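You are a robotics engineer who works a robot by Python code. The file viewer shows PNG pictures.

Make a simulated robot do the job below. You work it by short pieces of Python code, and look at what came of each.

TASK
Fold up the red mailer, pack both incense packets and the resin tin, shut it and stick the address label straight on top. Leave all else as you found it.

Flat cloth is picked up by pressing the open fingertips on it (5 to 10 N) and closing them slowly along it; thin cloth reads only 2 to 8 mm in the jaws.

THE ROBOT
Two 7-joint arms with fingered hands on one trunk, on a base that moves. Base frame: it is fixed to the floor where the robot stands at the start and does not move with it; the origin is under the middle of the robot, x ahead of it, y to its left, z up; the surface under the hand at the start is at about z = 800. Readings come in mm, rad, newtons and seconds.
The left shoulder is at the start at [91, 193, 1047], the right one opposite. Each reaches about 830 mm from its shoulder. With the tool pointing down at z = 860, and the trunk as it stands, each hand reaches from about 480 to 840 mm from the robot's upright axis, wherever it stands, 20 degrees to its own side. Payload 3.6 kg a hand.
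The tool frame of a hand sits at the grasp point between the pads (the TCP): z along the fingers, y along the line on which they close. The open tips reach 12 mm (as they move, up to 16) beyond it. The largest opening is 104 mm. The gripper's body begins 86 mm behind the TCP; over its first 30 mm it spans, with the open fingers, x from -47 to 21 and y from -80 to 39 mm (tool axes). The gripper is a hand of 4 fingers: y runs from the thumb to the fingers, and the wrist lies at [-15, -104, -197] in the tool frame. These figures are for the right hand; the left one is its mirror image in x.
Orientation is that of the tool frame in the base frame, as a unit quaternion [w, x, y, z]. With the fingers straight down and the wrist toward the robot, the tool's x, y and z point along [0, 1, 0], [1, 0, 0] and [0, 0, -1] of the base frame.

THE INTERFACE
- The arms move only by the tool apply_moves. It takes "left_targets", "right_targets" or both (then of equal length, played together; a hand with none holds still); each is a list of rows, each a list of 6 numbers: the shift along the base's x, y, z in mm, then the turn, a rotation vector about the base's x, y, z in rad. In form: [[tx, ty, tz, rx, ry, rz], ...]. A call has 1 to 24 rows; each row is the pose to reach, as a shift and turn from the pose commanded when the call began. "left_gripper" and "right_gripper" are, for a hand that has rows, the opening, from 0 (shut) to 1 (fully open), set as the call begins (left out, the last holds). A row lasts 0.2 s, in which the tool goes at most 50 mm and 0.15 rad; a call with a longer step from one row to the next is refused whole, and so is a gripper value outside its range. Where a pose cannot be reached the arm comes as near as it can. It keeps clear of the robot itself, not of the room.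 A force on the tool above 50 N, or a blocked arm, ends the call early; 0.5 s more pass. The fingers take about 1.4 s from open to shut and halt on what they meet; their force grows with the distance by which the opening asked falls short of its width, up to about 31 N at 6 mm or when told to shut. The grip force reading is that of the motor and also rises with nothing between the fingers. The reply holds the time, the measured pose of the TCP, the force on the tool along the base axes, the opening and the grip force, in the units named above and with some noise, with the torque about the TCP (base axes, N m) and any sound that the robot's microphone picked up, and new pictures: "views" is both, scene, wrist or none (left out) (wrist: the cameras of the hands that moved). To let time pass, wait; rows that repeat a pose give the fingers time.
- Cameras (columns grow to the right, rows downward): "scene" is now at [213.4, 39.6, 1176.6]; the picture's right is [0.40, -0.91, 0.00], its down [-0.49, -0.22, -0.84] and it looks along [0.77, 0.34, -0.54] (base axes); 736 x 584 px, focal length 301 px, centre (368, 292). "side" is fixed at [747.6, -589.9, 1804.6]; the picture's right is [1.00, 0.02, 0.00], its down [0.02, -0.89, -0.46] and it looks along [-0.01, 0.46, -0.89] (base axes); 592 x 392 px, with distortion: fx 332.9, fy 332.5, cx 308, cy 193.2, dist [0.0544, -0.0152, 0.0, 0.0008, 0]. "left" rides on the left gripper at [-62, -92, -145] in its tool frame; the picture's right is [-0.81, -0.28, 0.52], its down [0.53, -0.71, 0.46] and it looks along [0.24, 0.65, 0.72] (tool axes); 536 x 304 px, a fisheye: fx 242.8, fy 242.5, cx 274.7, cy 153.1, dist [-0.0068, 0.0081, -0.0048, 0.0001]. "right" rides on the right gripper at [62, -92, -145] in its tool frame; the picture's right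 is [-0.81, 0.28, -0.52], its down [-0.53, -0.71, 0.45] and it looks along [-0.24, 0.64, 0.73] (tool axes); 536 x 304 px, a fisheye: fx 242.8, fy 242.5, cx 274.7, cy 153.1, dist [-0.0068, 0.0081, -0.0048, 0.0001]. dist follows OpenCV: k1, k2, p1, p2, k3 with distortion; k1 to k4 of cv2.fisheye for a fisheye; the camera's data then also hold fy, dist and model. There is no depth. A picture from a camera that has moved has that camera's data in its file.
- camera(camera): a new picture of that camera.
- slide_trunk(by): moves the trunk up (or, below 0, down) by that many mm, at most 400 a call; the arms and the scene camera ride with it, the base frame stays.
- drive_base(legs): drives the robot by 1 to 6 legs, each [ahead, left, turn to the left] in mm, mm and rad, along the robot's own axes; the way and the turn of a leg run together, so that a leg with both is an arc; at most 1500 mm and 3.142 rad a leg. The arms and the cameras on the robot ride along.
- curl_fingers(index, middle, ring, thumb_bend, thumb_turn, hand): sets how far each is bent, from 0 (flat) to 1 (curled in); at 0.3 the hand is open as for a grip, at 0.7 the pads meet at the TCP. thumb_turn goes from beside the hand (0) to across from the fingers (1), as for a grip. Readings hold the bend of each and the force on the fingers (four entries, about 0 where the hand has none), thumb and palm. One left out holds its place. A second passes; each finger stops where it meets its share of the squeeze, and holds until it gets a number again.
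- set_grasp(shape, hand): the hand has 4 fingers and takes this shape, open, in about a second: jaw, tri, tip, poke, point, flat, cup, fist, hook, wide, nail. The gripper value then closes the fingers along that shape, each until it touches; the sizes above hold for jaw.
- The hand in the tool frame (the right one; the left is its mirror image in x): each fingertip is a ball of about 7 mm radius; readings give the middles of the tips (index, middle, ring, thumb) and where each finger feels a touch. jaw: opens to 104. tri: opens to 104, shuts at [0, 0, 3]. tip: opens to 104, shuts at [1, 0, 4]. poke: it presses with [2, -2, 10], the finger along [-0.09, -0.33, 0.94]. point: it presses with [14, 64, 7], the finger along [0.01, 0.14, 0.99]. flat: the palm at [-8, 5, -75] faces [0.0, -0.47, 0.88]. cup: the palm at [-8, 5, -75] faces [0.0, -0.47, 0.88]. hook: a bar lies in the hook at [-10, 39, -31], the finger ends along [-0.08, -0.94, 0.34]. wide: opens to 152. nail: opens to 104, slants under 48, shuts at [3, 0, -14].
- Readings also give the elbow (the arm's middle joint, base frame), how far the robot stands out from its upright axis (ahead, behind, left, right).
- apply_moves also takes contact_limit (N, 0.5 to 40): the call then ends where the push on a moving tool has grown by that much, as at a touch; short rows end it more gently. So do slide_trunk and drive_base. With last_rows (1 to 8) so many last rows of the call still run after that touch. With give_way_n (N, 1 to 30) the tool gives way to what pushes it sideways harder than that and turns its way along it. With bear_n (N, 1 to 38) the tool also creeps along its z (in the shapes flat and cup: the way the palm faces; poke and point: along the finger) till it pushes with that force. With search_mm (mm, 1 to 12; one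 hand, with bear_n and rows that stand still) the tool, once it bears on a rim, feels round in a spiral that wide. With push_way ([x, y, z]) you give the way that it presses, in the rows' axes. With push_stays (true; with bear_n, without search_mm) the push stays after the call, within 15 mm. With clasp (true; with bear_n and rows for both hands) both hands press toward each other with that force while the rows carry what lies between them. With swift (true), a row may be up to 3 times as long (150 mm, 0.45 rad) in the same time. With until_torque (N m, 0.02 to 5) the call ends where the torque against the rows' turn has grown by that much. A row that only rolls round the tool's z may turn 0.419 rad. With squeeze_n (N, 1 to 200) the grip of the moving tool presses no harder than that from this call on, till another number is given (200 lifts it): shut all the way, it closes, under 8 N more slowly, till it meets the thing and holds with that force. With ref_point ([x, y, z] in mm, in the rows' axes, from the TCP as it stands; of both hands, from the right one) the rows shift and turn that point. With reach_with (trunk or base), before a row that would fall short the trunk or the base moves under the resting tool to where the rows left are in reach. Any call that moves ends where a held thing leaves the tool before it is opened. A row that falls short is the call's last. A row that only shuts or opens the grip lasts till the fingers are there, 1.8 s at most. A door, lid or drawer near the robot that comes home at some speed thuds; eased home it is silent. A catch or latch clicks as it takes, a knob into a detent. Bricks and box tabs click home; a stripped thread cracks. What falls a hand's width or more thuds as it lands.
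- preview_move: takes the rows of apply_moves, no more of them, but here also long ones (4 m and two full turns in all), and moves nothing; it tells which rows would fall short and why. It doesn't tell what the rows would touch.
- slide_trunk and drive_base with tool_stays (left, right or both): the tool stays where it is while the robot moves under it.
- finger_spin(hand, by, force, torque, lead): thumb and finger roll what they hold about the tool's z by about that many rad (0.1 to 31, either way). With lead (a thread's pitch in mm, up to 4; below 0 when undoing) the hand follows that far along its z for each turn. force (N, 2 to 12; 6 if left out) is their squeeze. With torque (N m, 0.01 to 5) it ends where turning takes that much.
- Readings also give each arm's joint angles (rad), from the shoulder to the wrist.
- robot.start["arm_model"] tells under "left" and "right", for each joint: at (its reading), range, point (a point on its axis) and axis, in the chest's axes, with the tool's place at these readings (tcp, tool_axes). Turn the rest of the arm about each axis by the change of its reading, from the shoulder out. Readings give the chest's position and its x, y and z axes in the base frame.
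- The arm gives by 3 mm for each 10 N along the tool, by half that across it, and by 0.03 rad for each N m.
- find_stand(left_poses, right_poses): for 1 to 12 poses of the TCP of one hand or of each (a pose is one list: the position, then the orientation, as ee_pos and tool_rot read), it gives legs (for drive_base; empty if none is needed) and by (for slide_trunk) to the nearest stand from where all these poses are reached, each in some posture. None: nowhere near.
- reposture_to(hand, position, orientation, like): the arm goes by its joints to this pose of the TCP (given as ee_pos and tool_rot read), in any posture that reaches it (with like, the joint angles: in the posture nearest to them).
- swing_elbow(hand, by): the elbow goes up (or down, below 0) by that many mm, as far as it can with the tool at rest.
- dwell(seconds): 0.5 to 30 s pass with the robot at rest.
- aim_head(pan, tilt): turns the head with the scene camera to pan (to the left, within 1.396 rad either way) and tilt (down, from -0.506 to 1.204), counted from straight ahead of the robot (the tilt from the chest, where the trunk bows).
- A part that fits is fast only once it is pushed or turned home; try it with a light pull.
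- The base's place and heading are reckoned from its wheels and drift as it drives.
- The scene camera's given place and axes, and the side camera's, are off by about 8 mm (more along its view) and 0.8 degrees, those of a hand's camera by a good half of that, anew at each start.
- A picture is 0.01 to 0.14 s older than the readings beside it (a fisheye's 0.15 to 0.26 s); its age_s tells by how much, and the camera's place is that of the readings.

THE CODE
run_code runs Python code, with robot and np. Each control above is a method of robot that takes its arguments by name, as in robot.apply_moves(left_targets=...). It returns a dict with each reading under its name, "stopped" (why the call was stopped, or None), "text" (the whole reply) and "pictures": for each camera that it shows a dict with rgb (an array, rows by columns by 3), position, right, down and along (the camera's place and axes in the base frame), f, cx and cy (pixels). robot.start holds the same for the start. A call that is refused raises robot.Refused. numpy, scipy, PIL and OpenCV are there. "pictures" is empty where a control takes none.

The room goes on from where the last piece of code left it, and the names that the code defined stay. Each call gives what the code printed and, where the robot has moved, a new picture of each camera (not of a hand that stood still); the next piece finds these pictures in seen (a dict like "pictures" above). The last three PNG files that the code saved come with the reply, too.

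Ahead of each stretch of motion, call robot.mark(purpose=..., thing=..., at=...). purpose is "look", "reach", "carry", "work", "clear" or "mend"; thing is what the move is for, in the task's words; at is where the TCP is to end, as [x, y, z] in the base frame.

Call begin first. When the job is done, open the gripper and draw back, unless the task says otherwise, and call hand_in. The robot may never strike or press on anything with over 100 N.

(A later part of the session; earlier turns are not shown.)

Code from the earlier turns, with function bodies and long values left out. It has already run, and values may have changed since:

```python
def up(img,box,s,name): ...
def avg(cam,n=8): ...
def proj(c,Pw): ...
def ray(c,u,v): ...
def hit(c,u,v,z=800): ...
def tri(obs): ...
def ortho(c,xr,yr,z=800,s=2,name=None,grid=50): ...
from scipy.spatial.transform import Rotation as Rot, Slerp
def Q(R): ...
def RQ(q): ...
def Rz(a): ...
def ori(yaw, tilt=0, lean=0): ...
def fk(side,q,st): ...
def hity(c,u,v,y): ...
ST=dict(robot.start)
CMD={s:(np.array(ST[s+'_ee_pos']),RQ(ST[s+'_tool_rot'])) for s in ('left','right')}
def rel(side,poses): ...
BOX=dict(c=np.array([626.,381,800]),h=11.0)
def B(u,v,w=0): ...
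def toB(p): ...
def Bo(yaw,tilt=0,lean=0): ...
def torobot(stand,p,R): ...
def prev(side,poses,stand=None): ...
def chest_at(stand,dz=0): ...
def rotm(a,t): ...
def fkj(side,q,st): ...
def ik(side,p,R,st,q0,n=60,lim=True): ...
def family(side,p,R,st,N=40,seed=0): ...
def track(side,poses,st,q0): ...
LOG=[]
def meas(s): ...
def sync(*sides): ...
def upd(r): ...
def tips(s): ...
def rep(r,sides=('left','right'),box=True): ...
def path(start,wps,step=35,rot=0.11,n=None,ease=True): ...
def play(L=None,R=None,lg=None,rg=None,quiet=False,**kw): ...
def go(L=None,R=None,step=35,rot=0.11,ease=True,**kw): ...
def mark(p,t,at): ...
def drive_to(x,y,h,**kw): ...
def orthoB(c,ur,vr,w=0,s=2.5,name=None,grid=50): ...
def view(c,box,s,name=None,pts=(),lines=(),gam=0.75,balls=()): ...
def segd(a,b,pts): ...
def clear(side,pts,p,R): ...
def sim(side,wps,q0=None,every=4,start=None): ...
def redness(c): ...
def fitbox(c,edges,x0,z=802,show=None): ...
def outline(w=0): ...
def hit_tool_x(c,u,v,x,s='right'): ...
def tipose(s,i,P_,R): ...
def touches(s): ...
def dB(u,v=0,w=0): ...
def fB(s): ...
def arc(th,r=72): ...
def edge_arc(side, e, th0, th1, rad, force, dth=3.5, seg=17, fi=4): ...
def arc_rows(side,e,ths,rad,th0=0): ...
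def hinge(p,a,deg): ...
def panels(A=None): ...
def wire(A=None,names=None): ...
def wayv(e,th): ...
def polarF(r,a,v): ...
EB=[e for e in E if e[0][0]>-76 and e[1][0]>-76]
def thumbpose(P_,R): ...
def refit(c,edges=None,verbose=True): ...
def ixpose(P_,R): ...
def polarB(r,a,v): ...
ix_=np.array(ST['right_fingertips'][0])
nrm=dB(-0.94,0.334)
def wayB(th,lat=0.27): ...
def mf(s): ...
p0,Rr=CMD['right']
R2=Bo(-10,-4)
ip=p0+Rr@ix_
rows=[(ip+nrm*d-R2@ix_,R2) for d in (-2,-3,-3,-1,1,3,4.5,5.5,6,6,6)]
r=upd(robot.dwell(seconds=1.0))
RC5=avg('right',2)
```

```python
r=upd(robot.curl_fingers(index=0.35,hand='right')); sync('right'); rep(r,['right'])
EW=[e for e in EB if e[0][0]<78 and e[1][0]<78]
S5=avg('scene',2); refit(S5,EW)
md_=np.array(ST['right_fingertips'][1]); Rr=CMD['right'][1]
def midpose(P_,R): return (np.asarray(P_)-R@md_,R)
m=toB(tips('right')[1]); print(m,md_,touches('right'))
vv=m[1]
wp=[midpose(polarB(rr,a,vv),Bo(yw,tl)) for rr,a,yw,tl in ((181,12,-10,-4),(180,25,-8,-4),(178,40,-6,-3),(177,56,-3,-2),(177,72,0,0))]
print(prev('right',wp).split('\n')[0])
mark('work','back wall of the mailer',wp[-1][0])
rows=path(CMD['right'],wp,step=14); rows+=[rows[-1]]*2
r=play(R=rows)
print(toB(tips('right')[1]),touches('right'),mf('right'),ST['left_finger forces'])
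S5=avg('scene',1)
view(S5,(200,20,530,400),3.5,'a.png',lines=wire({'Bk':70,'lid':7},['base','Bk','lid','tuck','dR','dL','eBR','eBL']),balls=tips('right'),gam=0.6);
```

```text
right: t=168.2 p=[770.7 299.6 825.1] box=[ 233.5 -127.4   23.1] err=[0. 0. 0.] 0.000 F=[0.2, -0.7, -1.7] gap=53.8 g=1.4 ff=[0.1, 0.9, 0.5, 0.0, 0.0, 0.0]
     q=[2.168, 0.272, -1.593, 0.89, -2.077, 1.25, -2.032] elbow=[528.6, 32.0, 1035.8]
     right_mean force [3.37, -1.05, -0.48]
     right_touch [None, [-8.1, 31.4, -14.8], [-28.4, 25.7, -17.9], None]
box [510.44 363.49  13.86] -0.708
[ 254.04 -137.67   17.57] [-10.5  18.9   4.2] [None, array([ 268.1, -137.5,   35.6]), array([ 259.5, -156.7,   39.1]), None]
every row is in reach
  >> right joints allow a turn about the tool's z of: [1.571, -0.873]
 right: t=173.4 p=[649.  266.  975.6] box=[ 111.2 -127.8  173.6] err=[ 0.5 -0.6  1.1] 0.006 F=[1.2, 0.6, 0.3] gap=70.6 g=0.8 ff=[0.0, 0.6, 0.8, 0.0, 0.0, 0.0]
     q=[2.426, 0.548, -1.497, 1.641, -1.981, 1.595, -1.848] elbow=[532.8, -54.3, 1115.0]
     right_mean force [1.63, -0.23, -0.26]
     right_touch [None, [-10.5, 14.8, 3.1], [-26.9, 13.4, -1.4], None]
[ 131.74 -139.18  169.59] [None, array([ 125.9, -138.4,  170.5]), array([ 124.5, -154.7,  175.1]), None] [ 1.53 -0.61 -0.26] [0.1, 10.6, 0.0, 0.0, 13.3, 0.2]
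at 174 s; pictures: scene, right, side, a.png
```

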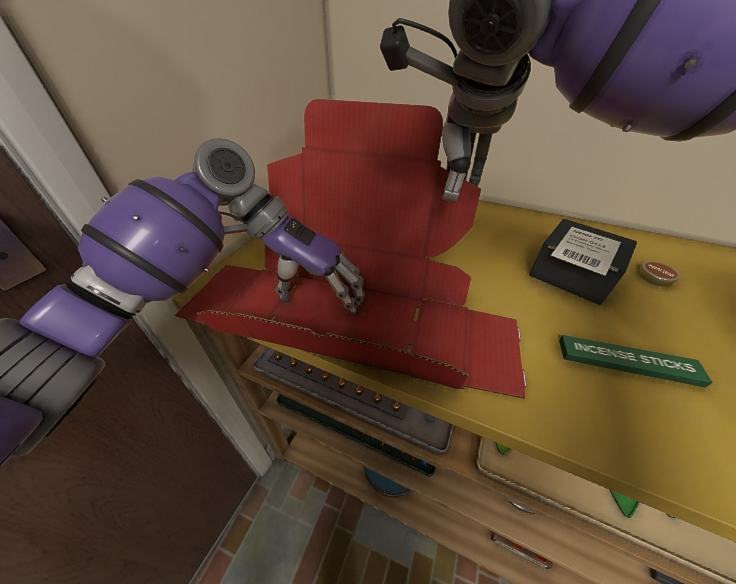

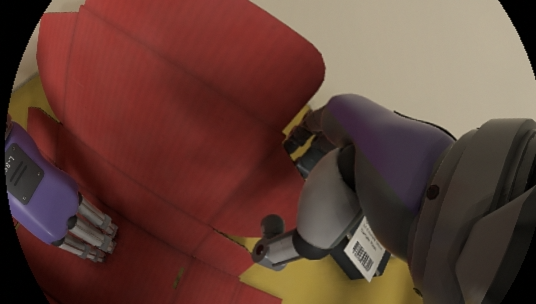

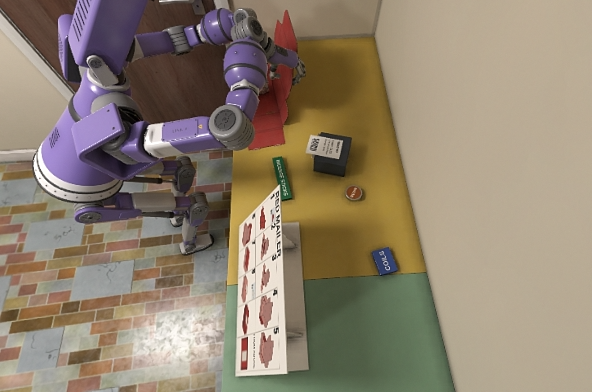

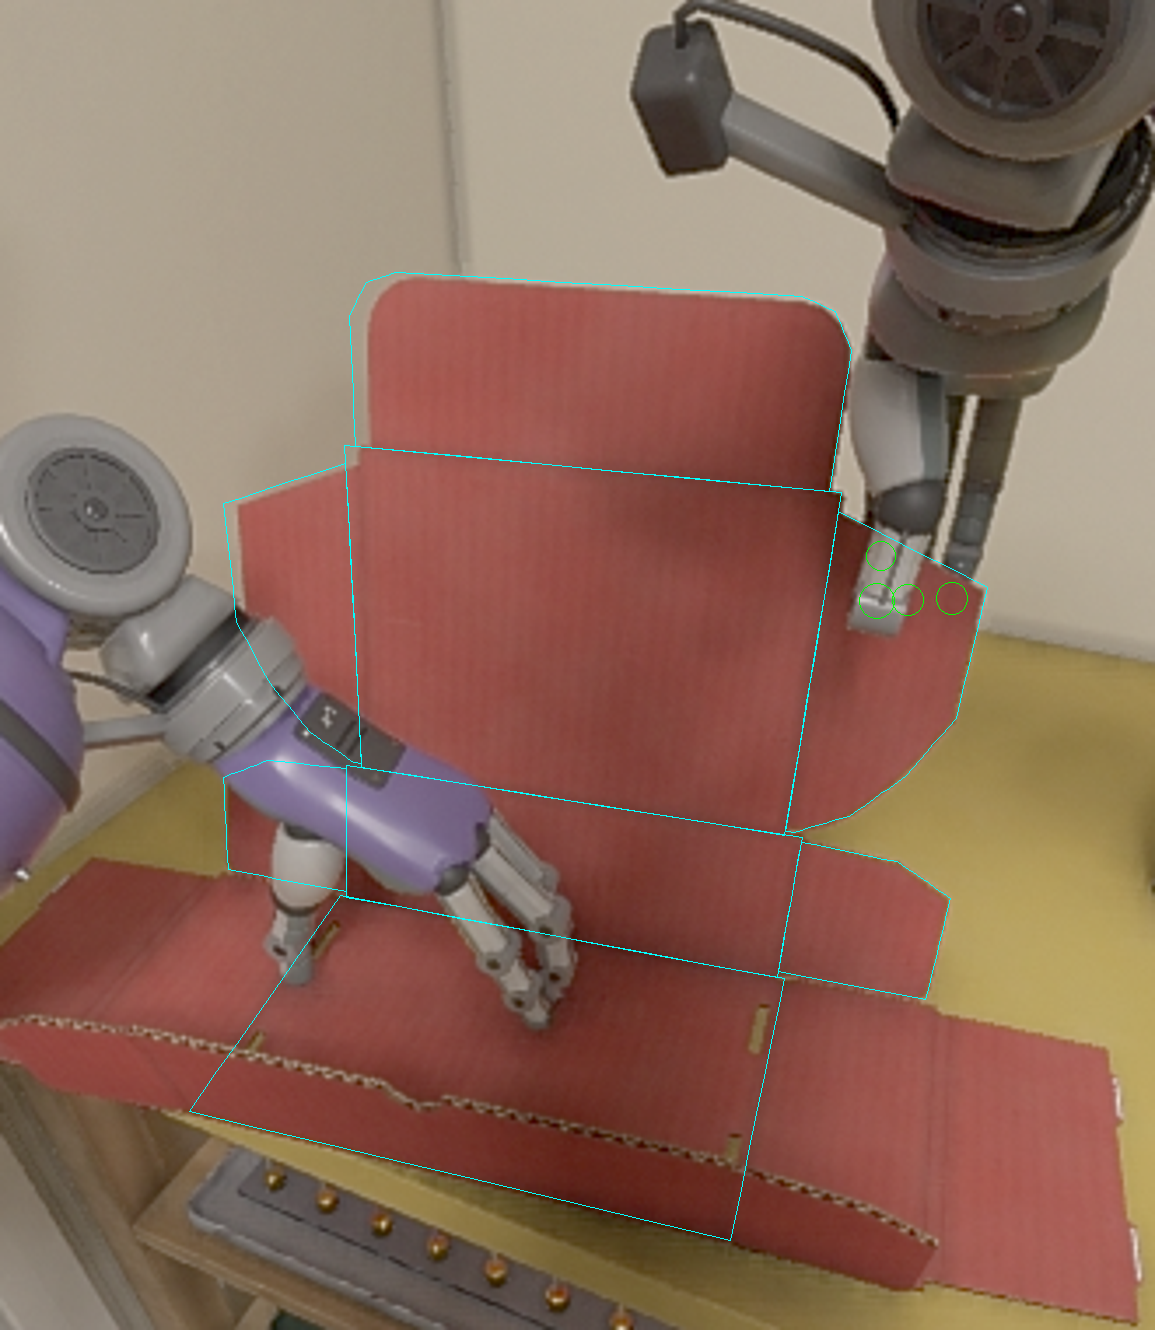

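```python
pl,Rl=CMD['left']
Rl2=Rot.from_rotvec(dB(0.1,-1)/np.hypot(0.1,1)*np.radians(19)).as_matrix()@Rl
Lw=[(pl+dB(-3,0,4),Rl2)]
sim('left',Lw,every=2)
wp=[midpose(polarB(rr,a,-141),Bo(yw,tl)) for rr,a,yw,tl in ((177,85,0,2),(176,97,0,5))]
n=9
Lr_=path(CMD['left'],Lw,n=6); Lr_+=[Lr_[-1]]*(n-6)
mark('work','back wall of the mailer',wp[-1][0])
r=play(L=Lr_,R=path(CMD['right'],wp,n=n))
print(toB(tips('right')[1]),touches('right'),fB('right'),touches('left'),ST['right_fingertips'])
S5=avg('scene',1)
view(S5,(200,0,530,400),3,'a.png',lines=wire({'Bk':96,'lid':4},['base','Bk','lid','tuck','dR','dL','eBR','eBL']),balls=tips('right'),gam=0.6);
```

```text
0 True [ 1.6   0.51 -0.69  1.46  1.52 -1.6  -1.06] el [204. 516. 907.] {'card': 582, 'handle': 35, 'block': 329, 'wall': 33, 'table': 45}
2 True [ 1.5   0.59 -0.65  1.67  1.45 -1.47 -1.09] el [172. 525. 892.] {'card': 578, 'handle': 29, 'block': 335, 'wall': 21, 'table': 46}
3 True [ 1.47  0.61 -0.64  1.73  1.42 -1.42 -1.1 ] el [162. 527. 888.] {'card': 577, 'handle': 31, 'block': 338, 'wall': 18, 'table': 46}
  >> left joints allow a turn about the tool's z of: [2.618, -3.142]
  >> right joints allow a turn about the tool's z of: [4.014, -1.047]
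 left: t=176.7 p=[508.7 408.9 811.8] box=[ 9.2 44.5  9.8] err=[-0.2  0.3 -5.3] 0.007 F=[-1.5, 0.3, 15.9] gap=92.5 g=0.1 ff=[5.1, 0.1, 0.1, 0.0, 10.1, 0.0]
     q=[1.456, 0.611, -0.639, 1.726, 1.408, -1.415, -1.105] elbow=[159.9, 528.9, 885.7]
     left_touch [[-8.9, 63.1, 6.6], None, None, [-3.2, -66.2, 7.2]]
 right: t=176.7 p=[574.1 244.7 979. ] box=[  33.3 -130.6  177. ] err=[-1.  -0.3 -0.2] 0.003 F=[0.0, -0.3, 1.1] gap=70.6 g=0.8 ff=[0.1, 0.0, 1.0, 0.0, 0.0, 0.0]
     q=[2.459, 0.613, -1.473, 2.018, -2.0, 1.733, -1.58] elbow=[531.8, -76.8, 1120.3]
     right_touch [None, None, [-26.8, 12.9, -0.6], None]
[  56.12 -142.53  175.03] [None, None, array([  46.2, -157.4,  178.7]), None] [-0.1 -0.3  1.1] [array([  7.2, -19. ,   1.3]), None, None, array([  4.5, 110.4,   1.1])] [[2.6, 54.7, 0.8], [-12.0, 22.5, 3.9], [-28.0, 18.1, 0.5], [0.9, -28.4, -15.0]]
at 177 s; pictures: scene, right, left, side, a.png
```

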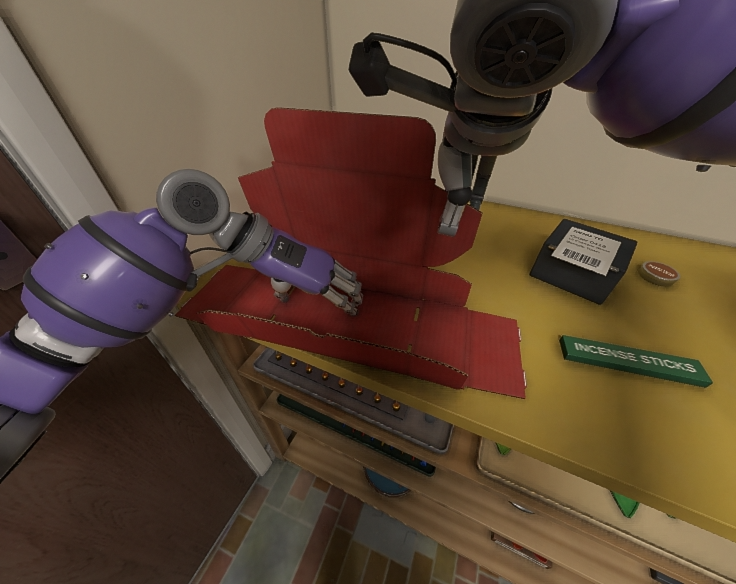

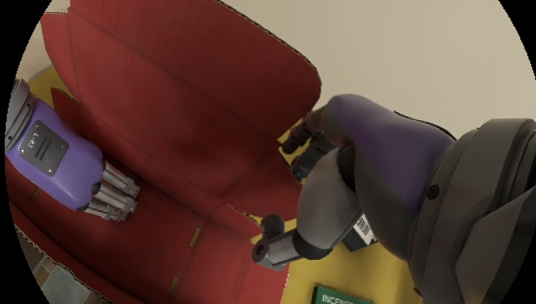

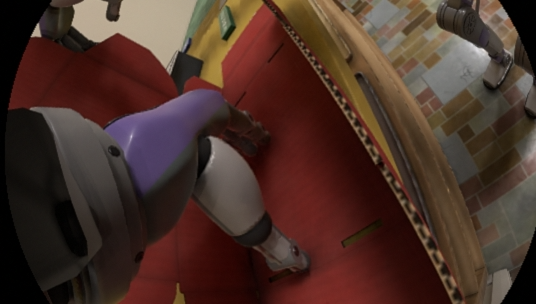

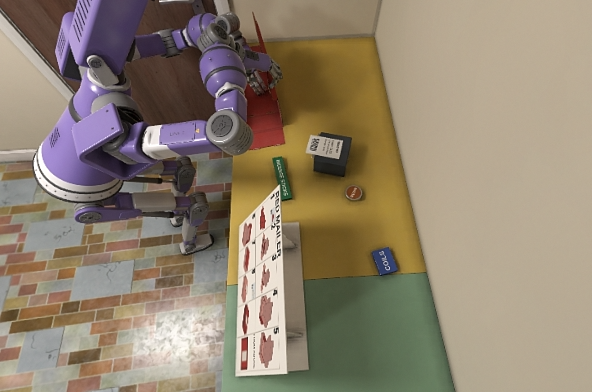

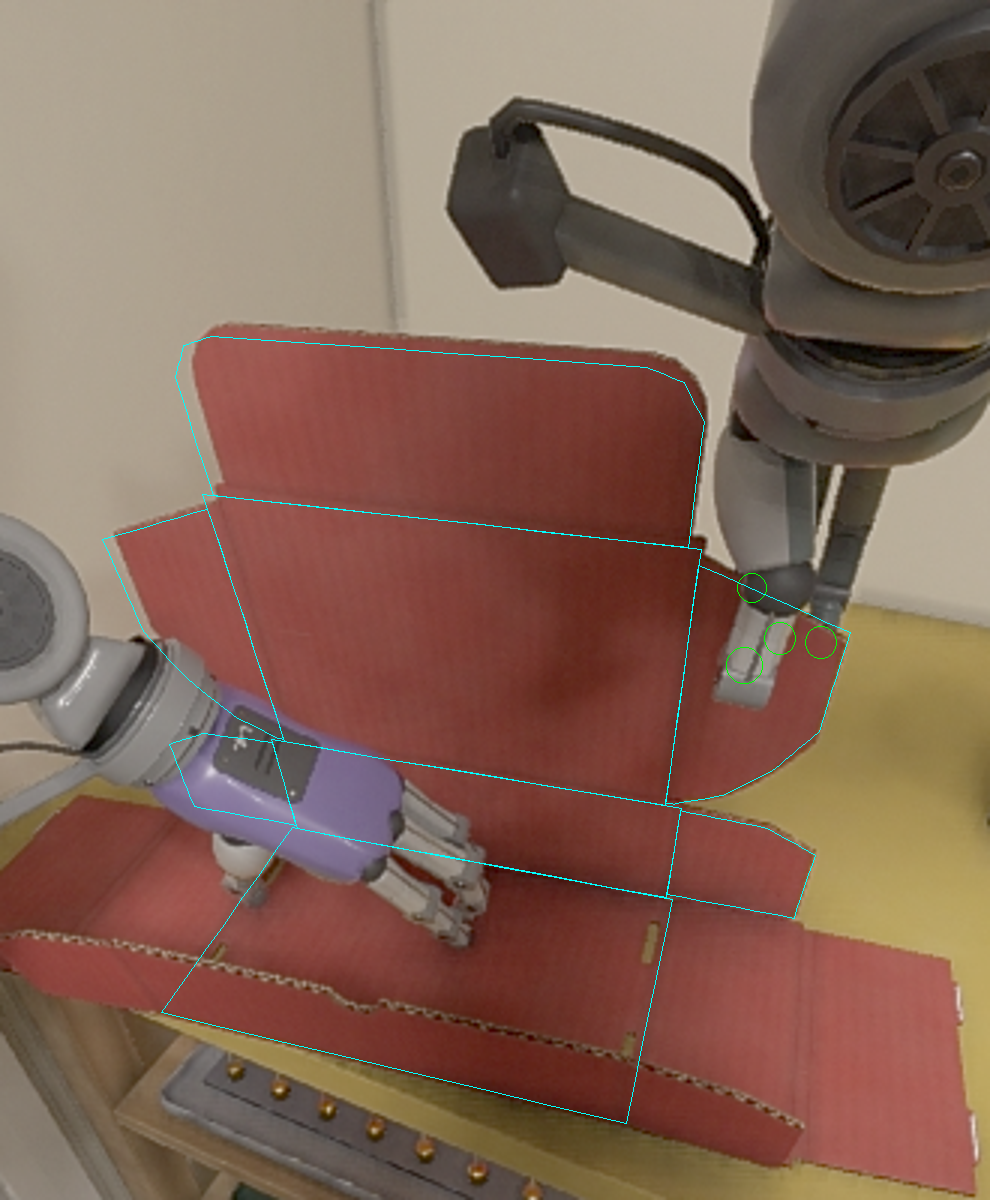

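```python
r=upd(robot.curl_fingers(index=0.74,middle=0.73,ring=0.68,thumb_bend=0.75,hand='right')); rep(r,['right'])
print(ST['right_fingertips'])
r=play(R=[CMD['right']]*5,bear_n=4,push_way=[0,0,-1],push_stays=True)
print([toB(t).round(1) for t in tips('right')],touches('right'),ST['right_fingertips'],ST['right_bend'],mf('right'))
```

```text
right: t=180.2 p=[574.9 243.7 979.4] box=[  33.9 -131.7  177.4] err=[-0.2 -1.3  0.2] 0.003 F=[1.6, -2.7, 0.5] gap=3.2 g=9.4 ff=[4.8, 5.6, 0.0, 0.0, 8.9, 0.1]
     q=[2.459, 0.614, -1.475, 2.018, -2.002, 1.733, -1.58] elbow=[531.3, -78.6, 1119.8]
     right_mean force [1.34, -0.17, 0.15]
     right_touch [[8.0, 3.6, 2.4], [-8.8, 1.1, 1.7], None, [-3.8, -1.2, 2.5]]
[[7.0, 8.8, 2.3], [-10.3, 6.5, 1.0], [-27.8, 10.2, -0.4], [-3.1, -6.1, 4.0]]
  >> right joints allow a turn about the tool's z of: [4.887, -1.047]
 right: t=181.5 p=[573.9 242.3 978. ] box=[  32.6 -132.9  176. ] err=[0. 0. 0.] 0.000 F=[2.8, -4.8, 4.6] gap=3.2 g=17.1 ff=[12.8, 5.7, 0.1, 0.0, 16.1, 0.0]
     q=[2.457, 0.614, -1.477, 2.019, -2.007, 1.738, -1.571] elbow=[532.6, -74.7, 1120.6]
     right_mean force [1.87, -3.66, 2.86]
     right_still pressing with 4
     right_touch [[11.0, 1.4, 2.5], [-10.2, -0.5, 0.7], None, [-0.3, -5.9, -17.3]]
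[array([  38.1, -122.1,  175.2]), array([  37.6, -142.4,  175.1]), array([  42.5, -160.7,  177.3]), array([  24.8, -133.9,  170.9])] [array([  34.3, -121.9,  173.7]), array([  32.1, -143.1,  175.2]), None, array([  25.1, -133.1,  192.7])] [[10.8, 5.3, 1.3], [-9.5, 5.0, 1.3], [-27.8, 10.2, -0.4], [-1.1, -8.2, 4.4]] [0.71, 0.72, 0.68, 0.7, 1.0] [ 0.94 -4.    2.86]
at 182 s; pictures: scene, right, side
```

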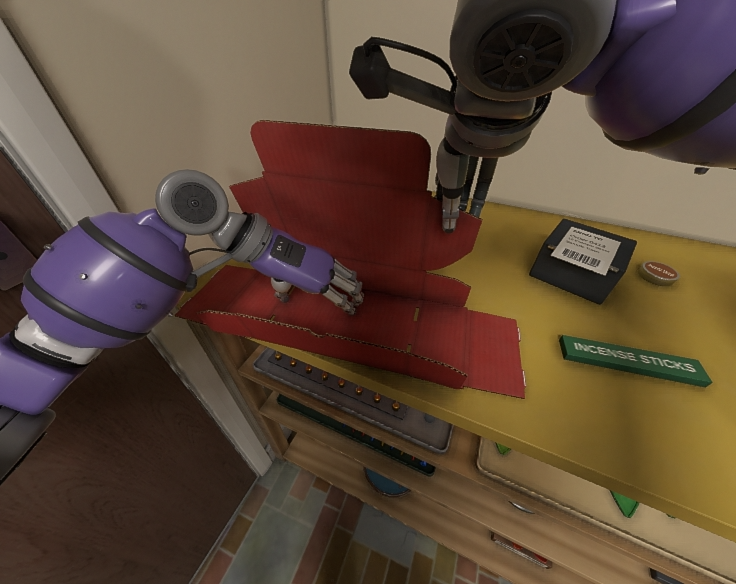

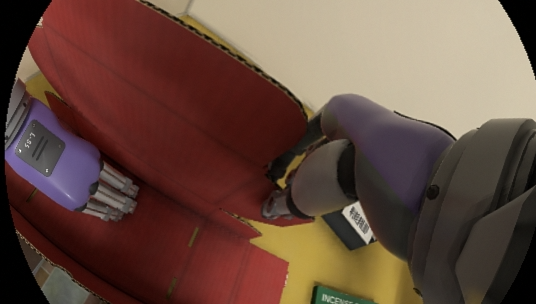

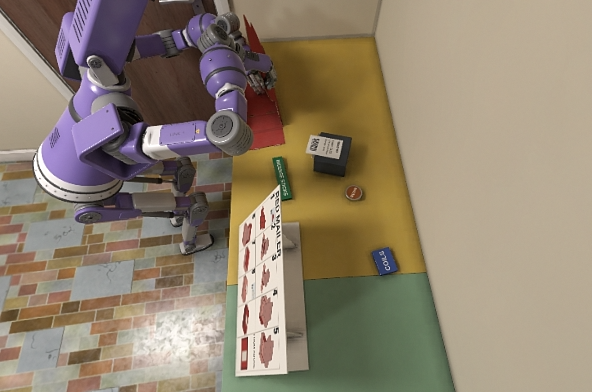

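```python
pl,Rl=CMD['left']; CMD['left']=(pl+[0,0,-13],Rl)
Rl=Bo(-80,0,22)
Lw=[(B(-12,42,45),Bo(-84,0,20)),(B(-65,35,95),Rl),(B(-150,15,120),Rl)]
sim('left',Lw,every=2); print(prev('left',Lw).split('\n')[0])
```

```text
0 True [ 1.46  0.63 -0.63  1.78  1.41 -1.43 -1.04] el [157. 529. 890.] {'card': 574, 'handle': 29, 'block': 341, 'wall': 16, 'table': 54}
2 True [ 1.5   0.7  -0.57  1.99  1.43 -1.49 -0.82] el [144. 544. 906.] {'card': 567, 'handle': 22, 'block': 364, 'wall': 0, 'table': 106}
4 True [ 1.49  0.79 -0.49  2.26  1.49 -1.53 -0.59] el [119. 557. 918.] {'card': 560, 'handle': 19, 'block': 402, 'wall': -16, 'table': 158}
6 True [ 1.47  0.85 -0.43  2.44  1.56 -1.54 -0.45] el [102. 564. 924.] {'card': 555, 'handle': 16, 'block': 430, 'wall': -24, 'table': 999}
every row is in reach
at 184 s; pictures: scene, side
```

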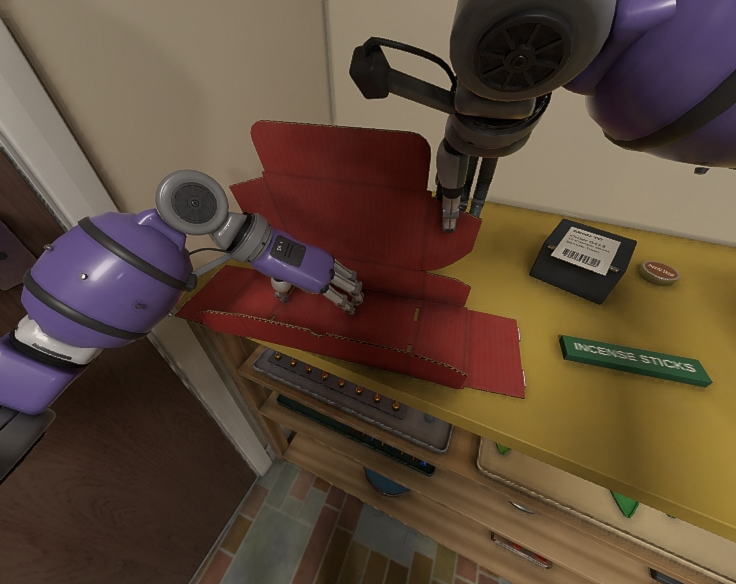

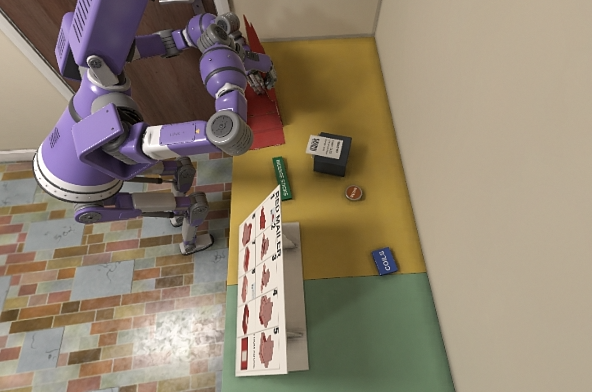

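```python
Lw=[(B(-12,40,45),Bo(-84,0,20)),(B(-65,25,92),Rl),(B(-140,-5,85),Rl)]
F=[f for f in family('left',*meas('left'),ST,60) if f[0][5]<0 and f[0][0]>0]; F.sort(key=lambda a:a[1][3][2])
for q,pts in F[:10]: print(q,pts[3].round(0))
sim('left',Lw,every=3)
q0=min(F,key=lambda f:abs(f[1][3][2]-835))[0]; sim('left',Lw,q0=q0,every=3)
```

```text
[ 1.27  0.18 -0.12  1.72  1.01 -1.88 -1.28] [210. 425. 820.]
[ 1.28  0.22 -0.15  1.72  1.04 -1.85 -1.26] [206. 433. 822.]
[ 1.32  0.39 -0.33  1.72  1.22 -1.67 -1.18] [184. 476. 842.]
[ 1.54  0.69 -0.78  1.72  1.51 -1.3  -1.1 ] [154. 542. 909.]
[ 1.59  0.73 -0.86  1.72  1.56 -1.24 -1.1 ] [151. 549. 922.]
[ 1.94  0.85 -1.37  1.72  1.81 -0.95 -1.14] [145. 574. 996.]
[ 2.08  0.86 -1.56  1.72  1.91 -0.86 -1.17] [ 147.  577. 1021.]
[ 2.65  0.67 -2.4   1.72  2.72 -0.49 -1.7 ] [ 177.  550. 1141.]
0 True [ 1.46  0.63 -0.63  1.78  1.41 -1.43 -1.05] el [158. 529. 889.] {'card': 573, 'handle': 30, 'block': 340, 'wall': 16, 'table': 53}
3 True [ 1.49  0.73 -0.55  2.14  1.42 -1.5  -0.68] el [138. 548. 909.] {'card': 554, 'handle': 32, 'block': 373, 'wall': -4, 'table': 123}
6 True [ 1.4   0.8  -0.52  2.45  1.4  -1.49 -0.46] el [107. 552. 902.] {'card': 529, 'handle': 44, 'block': 401, 'wall': -11, 'table': 999}
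0 True [ 1.33  0.4  -0.33  1.78  1.21 -1.69 -1.12] el [182. 478. 843.] {'card': 573, 'handle': 57, 'block': 340, 'wall': 64, 'table': 53}
3 True [ 1.34  0.43 -0.27  2.14  1.25 -1.83 -0.75] el [178. 488. 851.] {'card': 554, 'handle': 60, 'block': 373, 'wall': 58, 'table': 123}
6 True [ 1.23  0.45 -0.24  2.45  1.28 -1.88 -0.55] el [153. 481. 829.] {'card': 529, 'handle': 91, 'block': 401, 'wall': 64, 'table': 999}
at 184 s; pictures: none, as the robot has not moved
```

```python
mark('clear','mailer base',Lw[-1][0])
r=upd(robot.swing_elbow(hand='left',by=-35)); rep(r)
r=go(L=Lw,step=28)
rep(r,['right']); print(mf('right') if 'right_mean force' in r else '', touches('right'))
S5=avg('scene',1); refit(S5,EW)
view(S5,(200,50,560,420),3,'a.png',lines=wire({'Bk':100,'lid':4},['base','Bk','lid','tuck','dR','dL','eBR','eBL','oR','iR']),balls=tips('right'),gam=0.6);
```

```text
left: t=184.6 p=[509.4 408.6 813.7] box=[ 9.8 44.  11.7] err=[0.5 0.  9.6] 0.014 F=[0.7, -0.8, 15.6] gap=92.7 g=0.1 ff=[9.6, 0.0, 0.0, 0.0, 6.5, 0.1]
     q=[1.354, 0.471, -0.429, 1.723, 1.286, -1.58, -1.15] elbow=[174.6, 495.2, 852.4]
     left_touch [[-9.7, 59.8, 9.1], None, None, [-3.4, -66.9, 6.9]]
 right: t=184.6 p=[573.8 242.4 978. ] box=[  32.5 -132.7  176. ] err=[-0.1  0.1  0. ] 0.000 F=[2.0, -4.6, 4.0] gap=3.2 g=17.1 ff=[12.5, 5.7, 0.1, 0.1, 16.1, 0.1]
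     q=[2.457, 0.614, -1.477, 2.019, -2.007, 1.738, -1.571] elbow=[532.6, -74.7, 1120.6]
     right_still pressing with 4
     right_touch [[10.9, 1.8, 1.6], [-10.2, -0.2, 0.9], None, [-0.2, -6.3, -17.8]]
  >> left joints allow a turn about the tool's z of: [1.571, -0.175]
 left: t=186.9 p=[375.  326.9 887.3] box=[-140.3   -3.1   85.3] err=[-0.7  1.8  0.3] 0.011 F=[0.8, -0.4, 0.6] gap=103.1 g=0.2 ff=[0.0, 0.0, 0.0, 0.1, 0.0, 0.1]
     q=[1.295, 0.634, -0.368, 2.44, 1.36, -1.691, -0.499] elbow=[125.4, 521.4, 863.9]
  >> left joints allow a turn about the tool's z of: [1.571, -0.175]
 right: t=186.9 p=[576.3 243.4 977.9] box=[  35.2 -132.4  175.9] err=[ 2.4  1.1 -0.1] 0.006 F=[0.6, -0.8, 3.2] gap=2.5 g=16.6 ff=[11.6, 5.8, 0.1, 0.0, 16.0, 0.0]
     q=[2.456, 0.613, -1.477, 2.018, -2.005, 1.735, -1.573] elbow=[532.6, -74.7, 1120.6]
     right_still pressing with 4
     right_touch [[10.8, 0.3, 2.3], [-10.1, -0.3, 0.8], None, [-0.9, -3.0, 3.1]]
 [array([  35.7, -121.6,  173.6]), array([  34.9, -142.5,  175.1]), None, array([  32.5, -133.3,  172.5])]
box [508.1  365.91  14.01] -0.406
at 187 s; pictures: scene, left, side, a.png
```

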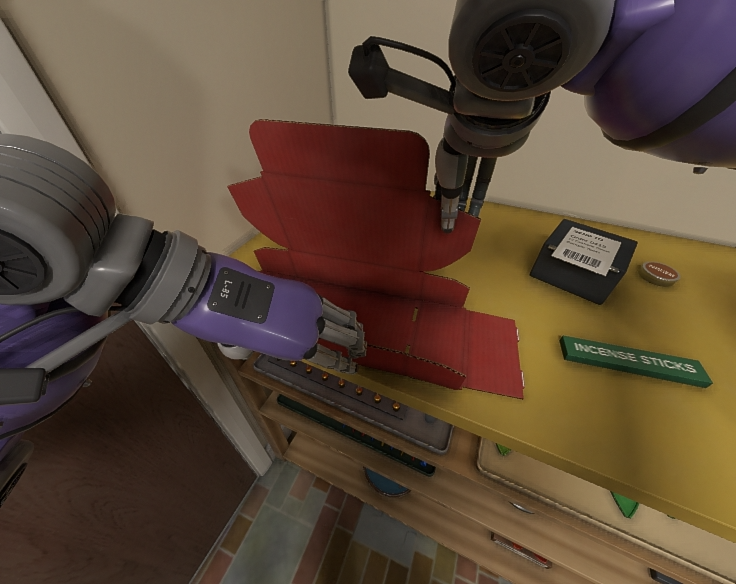

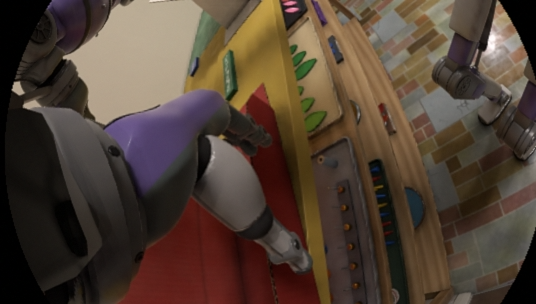

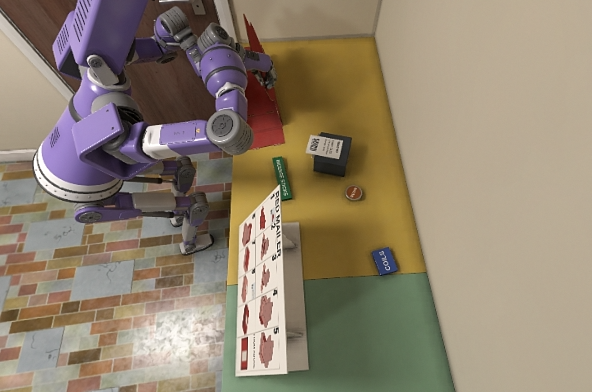

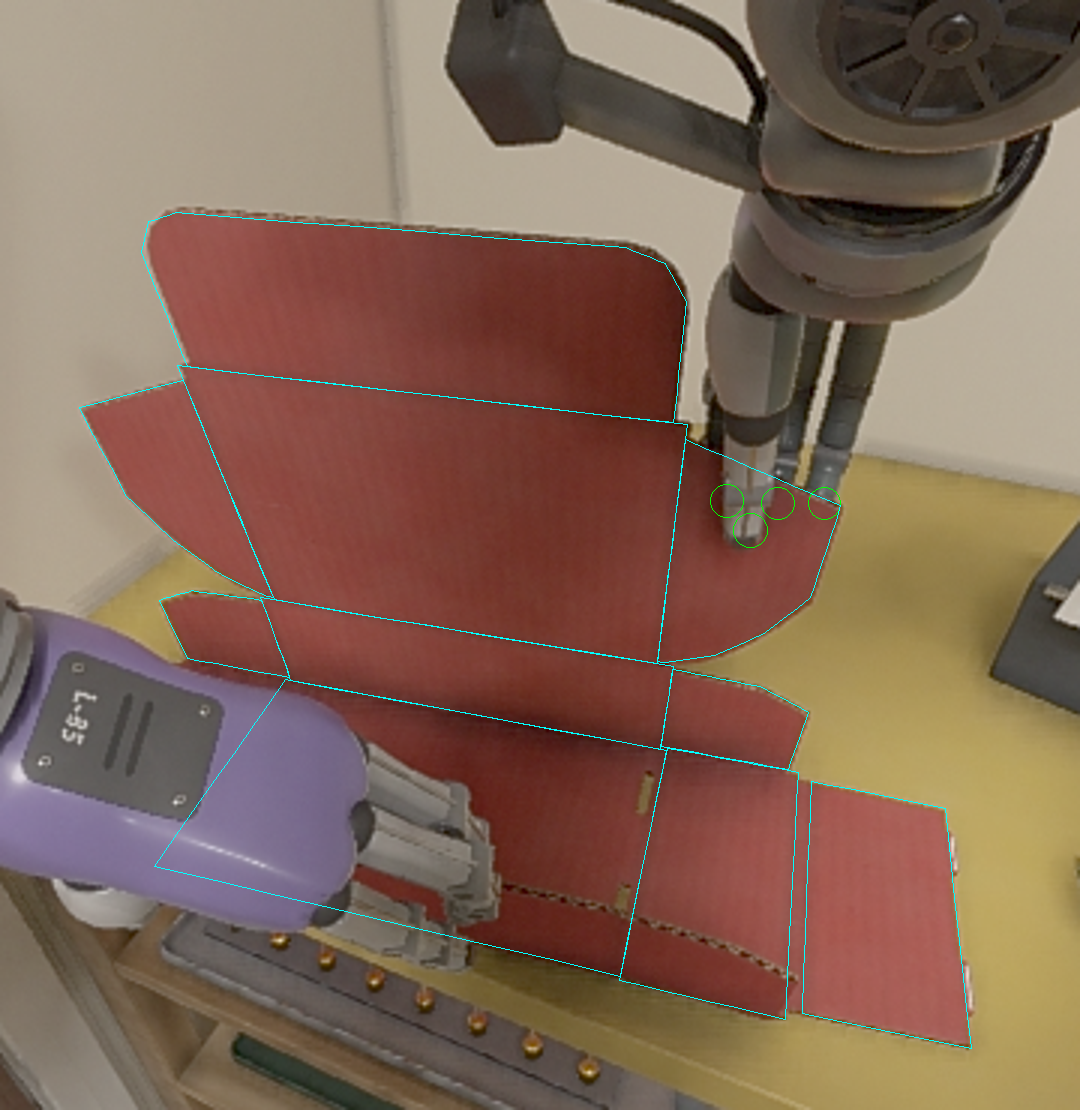

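```python
sync('right'); p0,Rr=CMD['right']; b=toB(p0); rad=np.hypot(b[0]-75,b[2]); a0=np.degrees(np.arctan2(b[2],b[0]-75)); print(rad,a0)
def rotv(deg): return Rot.from_rotvec(dB(0,-1)*np.radians(deg)).as_matrix()
angs=list(np.linspace(a0,136,14)[1:])+[136,136]
rows=[(polarB(rad-0.5,a,b[1]),rotv(14*(a-a0)/(136-a0))@Rr) for a in angs]
print(prev('right',rows).split('\n')[0]); print(rows[-1][1][:,2])
mark('work','back wall of the mailer',rows[-1][0])
r=play(R=rows,bear_n=2.5,push_way=list(dB(0.47,0,-0.883)))
print(touches('right'),mf('right'))
S5=avg('scene',2); refit(S5,EW); SD5=avg('side',2)
view(S5,(150,100,560,420),3,'a.png',lines=wire({'Bk':132,'lid':5},['base','Bk','lid','tuck','dR','dL','eBR','eBL','oR','iR']),balls=tips('right'),gam=0.6)
view(SD5,(190,10,330,170),6,'b.png',gam=0.6);
```

```text
180.06311738393876 102.34453962469645
every row is in reach
[ 0.32  0.08 -0.95]
  >> right joints allow a turn about the tool's z of: [4.538, -0.175]
 right: t=190.0 p=[486.2 221.3 932.1] box=[ -56.3 -135.   130.1] err=[0. 0. 0.] 0.000 F=[1.8, 0.6, 3.9] gap=0.7 g=21.7 ff=[16.3, 8.1, 0.0, 0.1, 19.8, 0.0]
     q=[2.41, 0.482, -1.604, 2.475, -2.229, 2.032, -1.077] elbow=[534.5, -31.6, 1109.4]
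     right_mean force [1.32, 0.39, 4.11]
     right_touch [[3.1, 2.3, 2.3], [-5.8, 1.5, 7.4], None, [0.7, -9.3, -18.9]]
[array([ -53.3, -131.9,  128.7]), array([ -52.4, -140.8,  123.6]), None, array([ -71.4, -134.2,  144.8])] [1.38 0.06 4.11]
box [474.88 417.98   2.05] -0.096
at 190 s; pictures: scene, right, side, a.png, b.png
```

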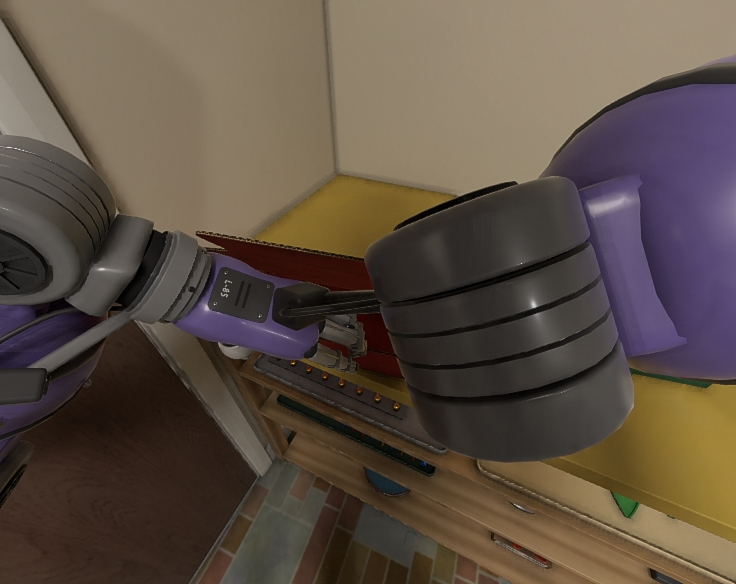

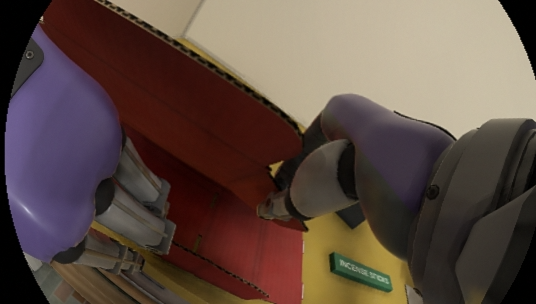

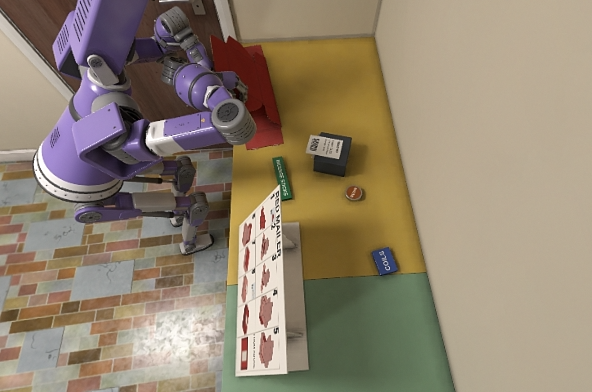

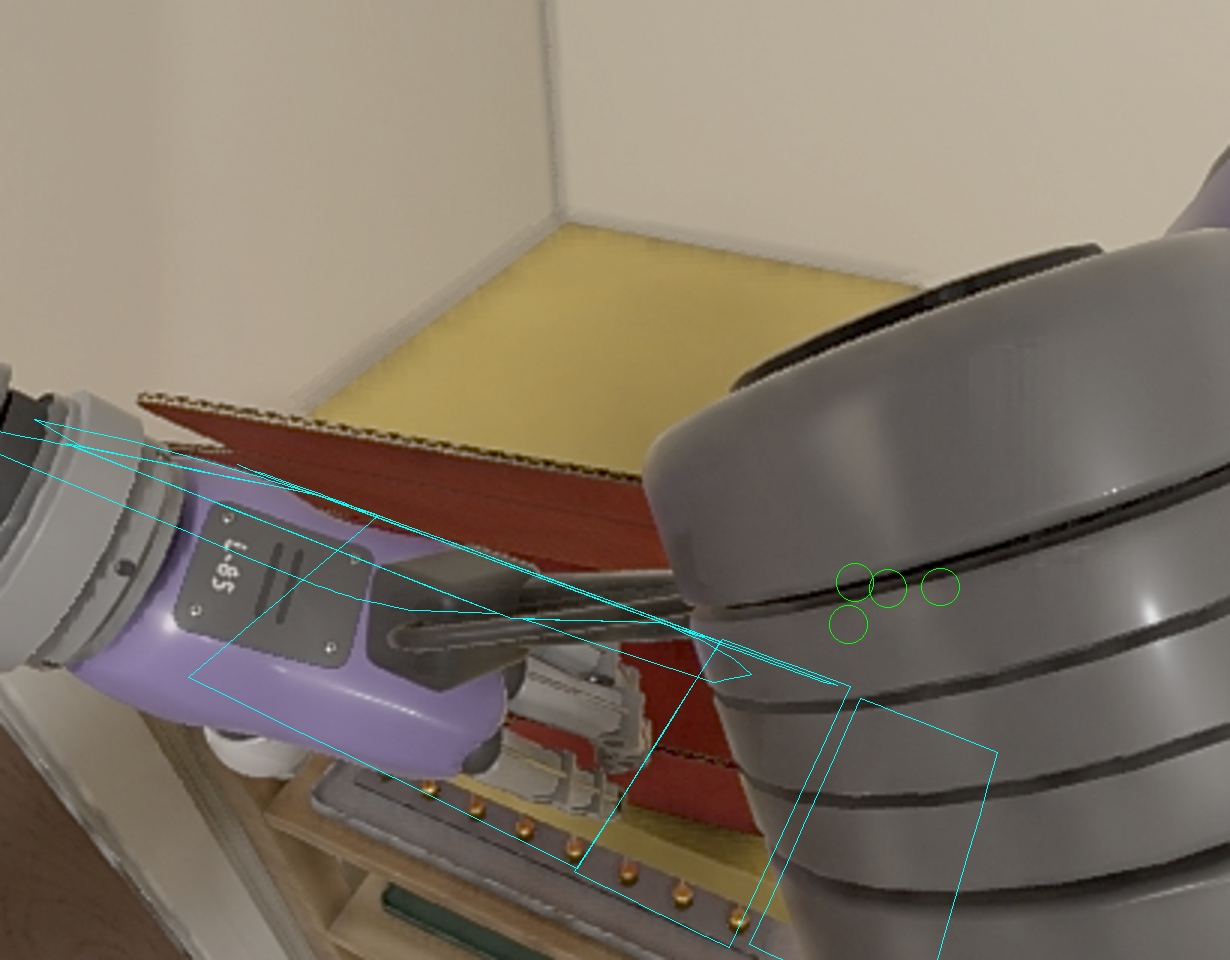

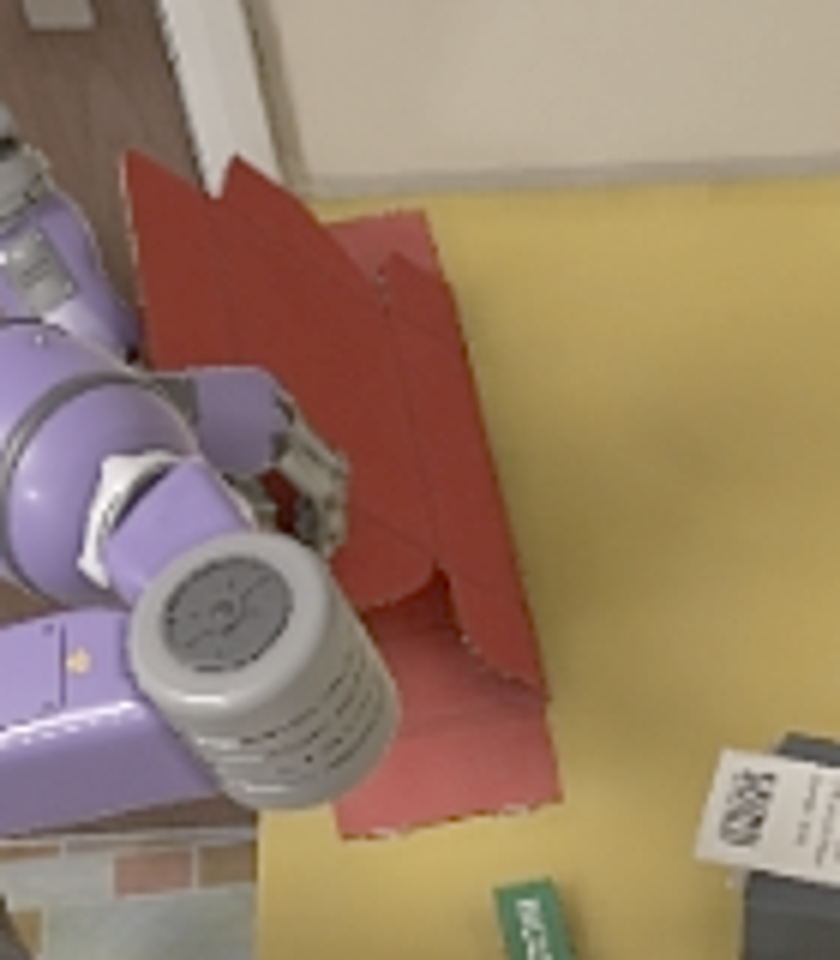

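```python
BOX['c'][:2]=[508.1,365.9];BOX['h']=14.0
print(ST['right_wrist_torque'])
view(S5,(150,200,450,420),4,'a.png',lines=wire({'Bk':130,'lid':0},['base','Bk','lid','tuck','dL','F']),gam=0.6)
RC5=avg('right',2)
view(RC5,(0,0,400,304),3.5,'c.png',lines=wire({'Bk':130,'lid':0},['base','Bk','lid','tuck','dR','eBR','oR','iR','F','eFR']),gam=0.5)
SDc=dict(SD5); SDc['position']=SD5['position']-np.array([8,13,0])
view(SDc,(190,10,330,170),6,'b.png',lines=wire({'Bk':130,'lid':0},['base','Bk','lid','tuck','dL','eBR','eBL','oR','iR','iL']),gam=0.6);
```

```text
[0.11, -0.48, -0.04]
at 190 s; pictures: a.png, c.png, b.png
```

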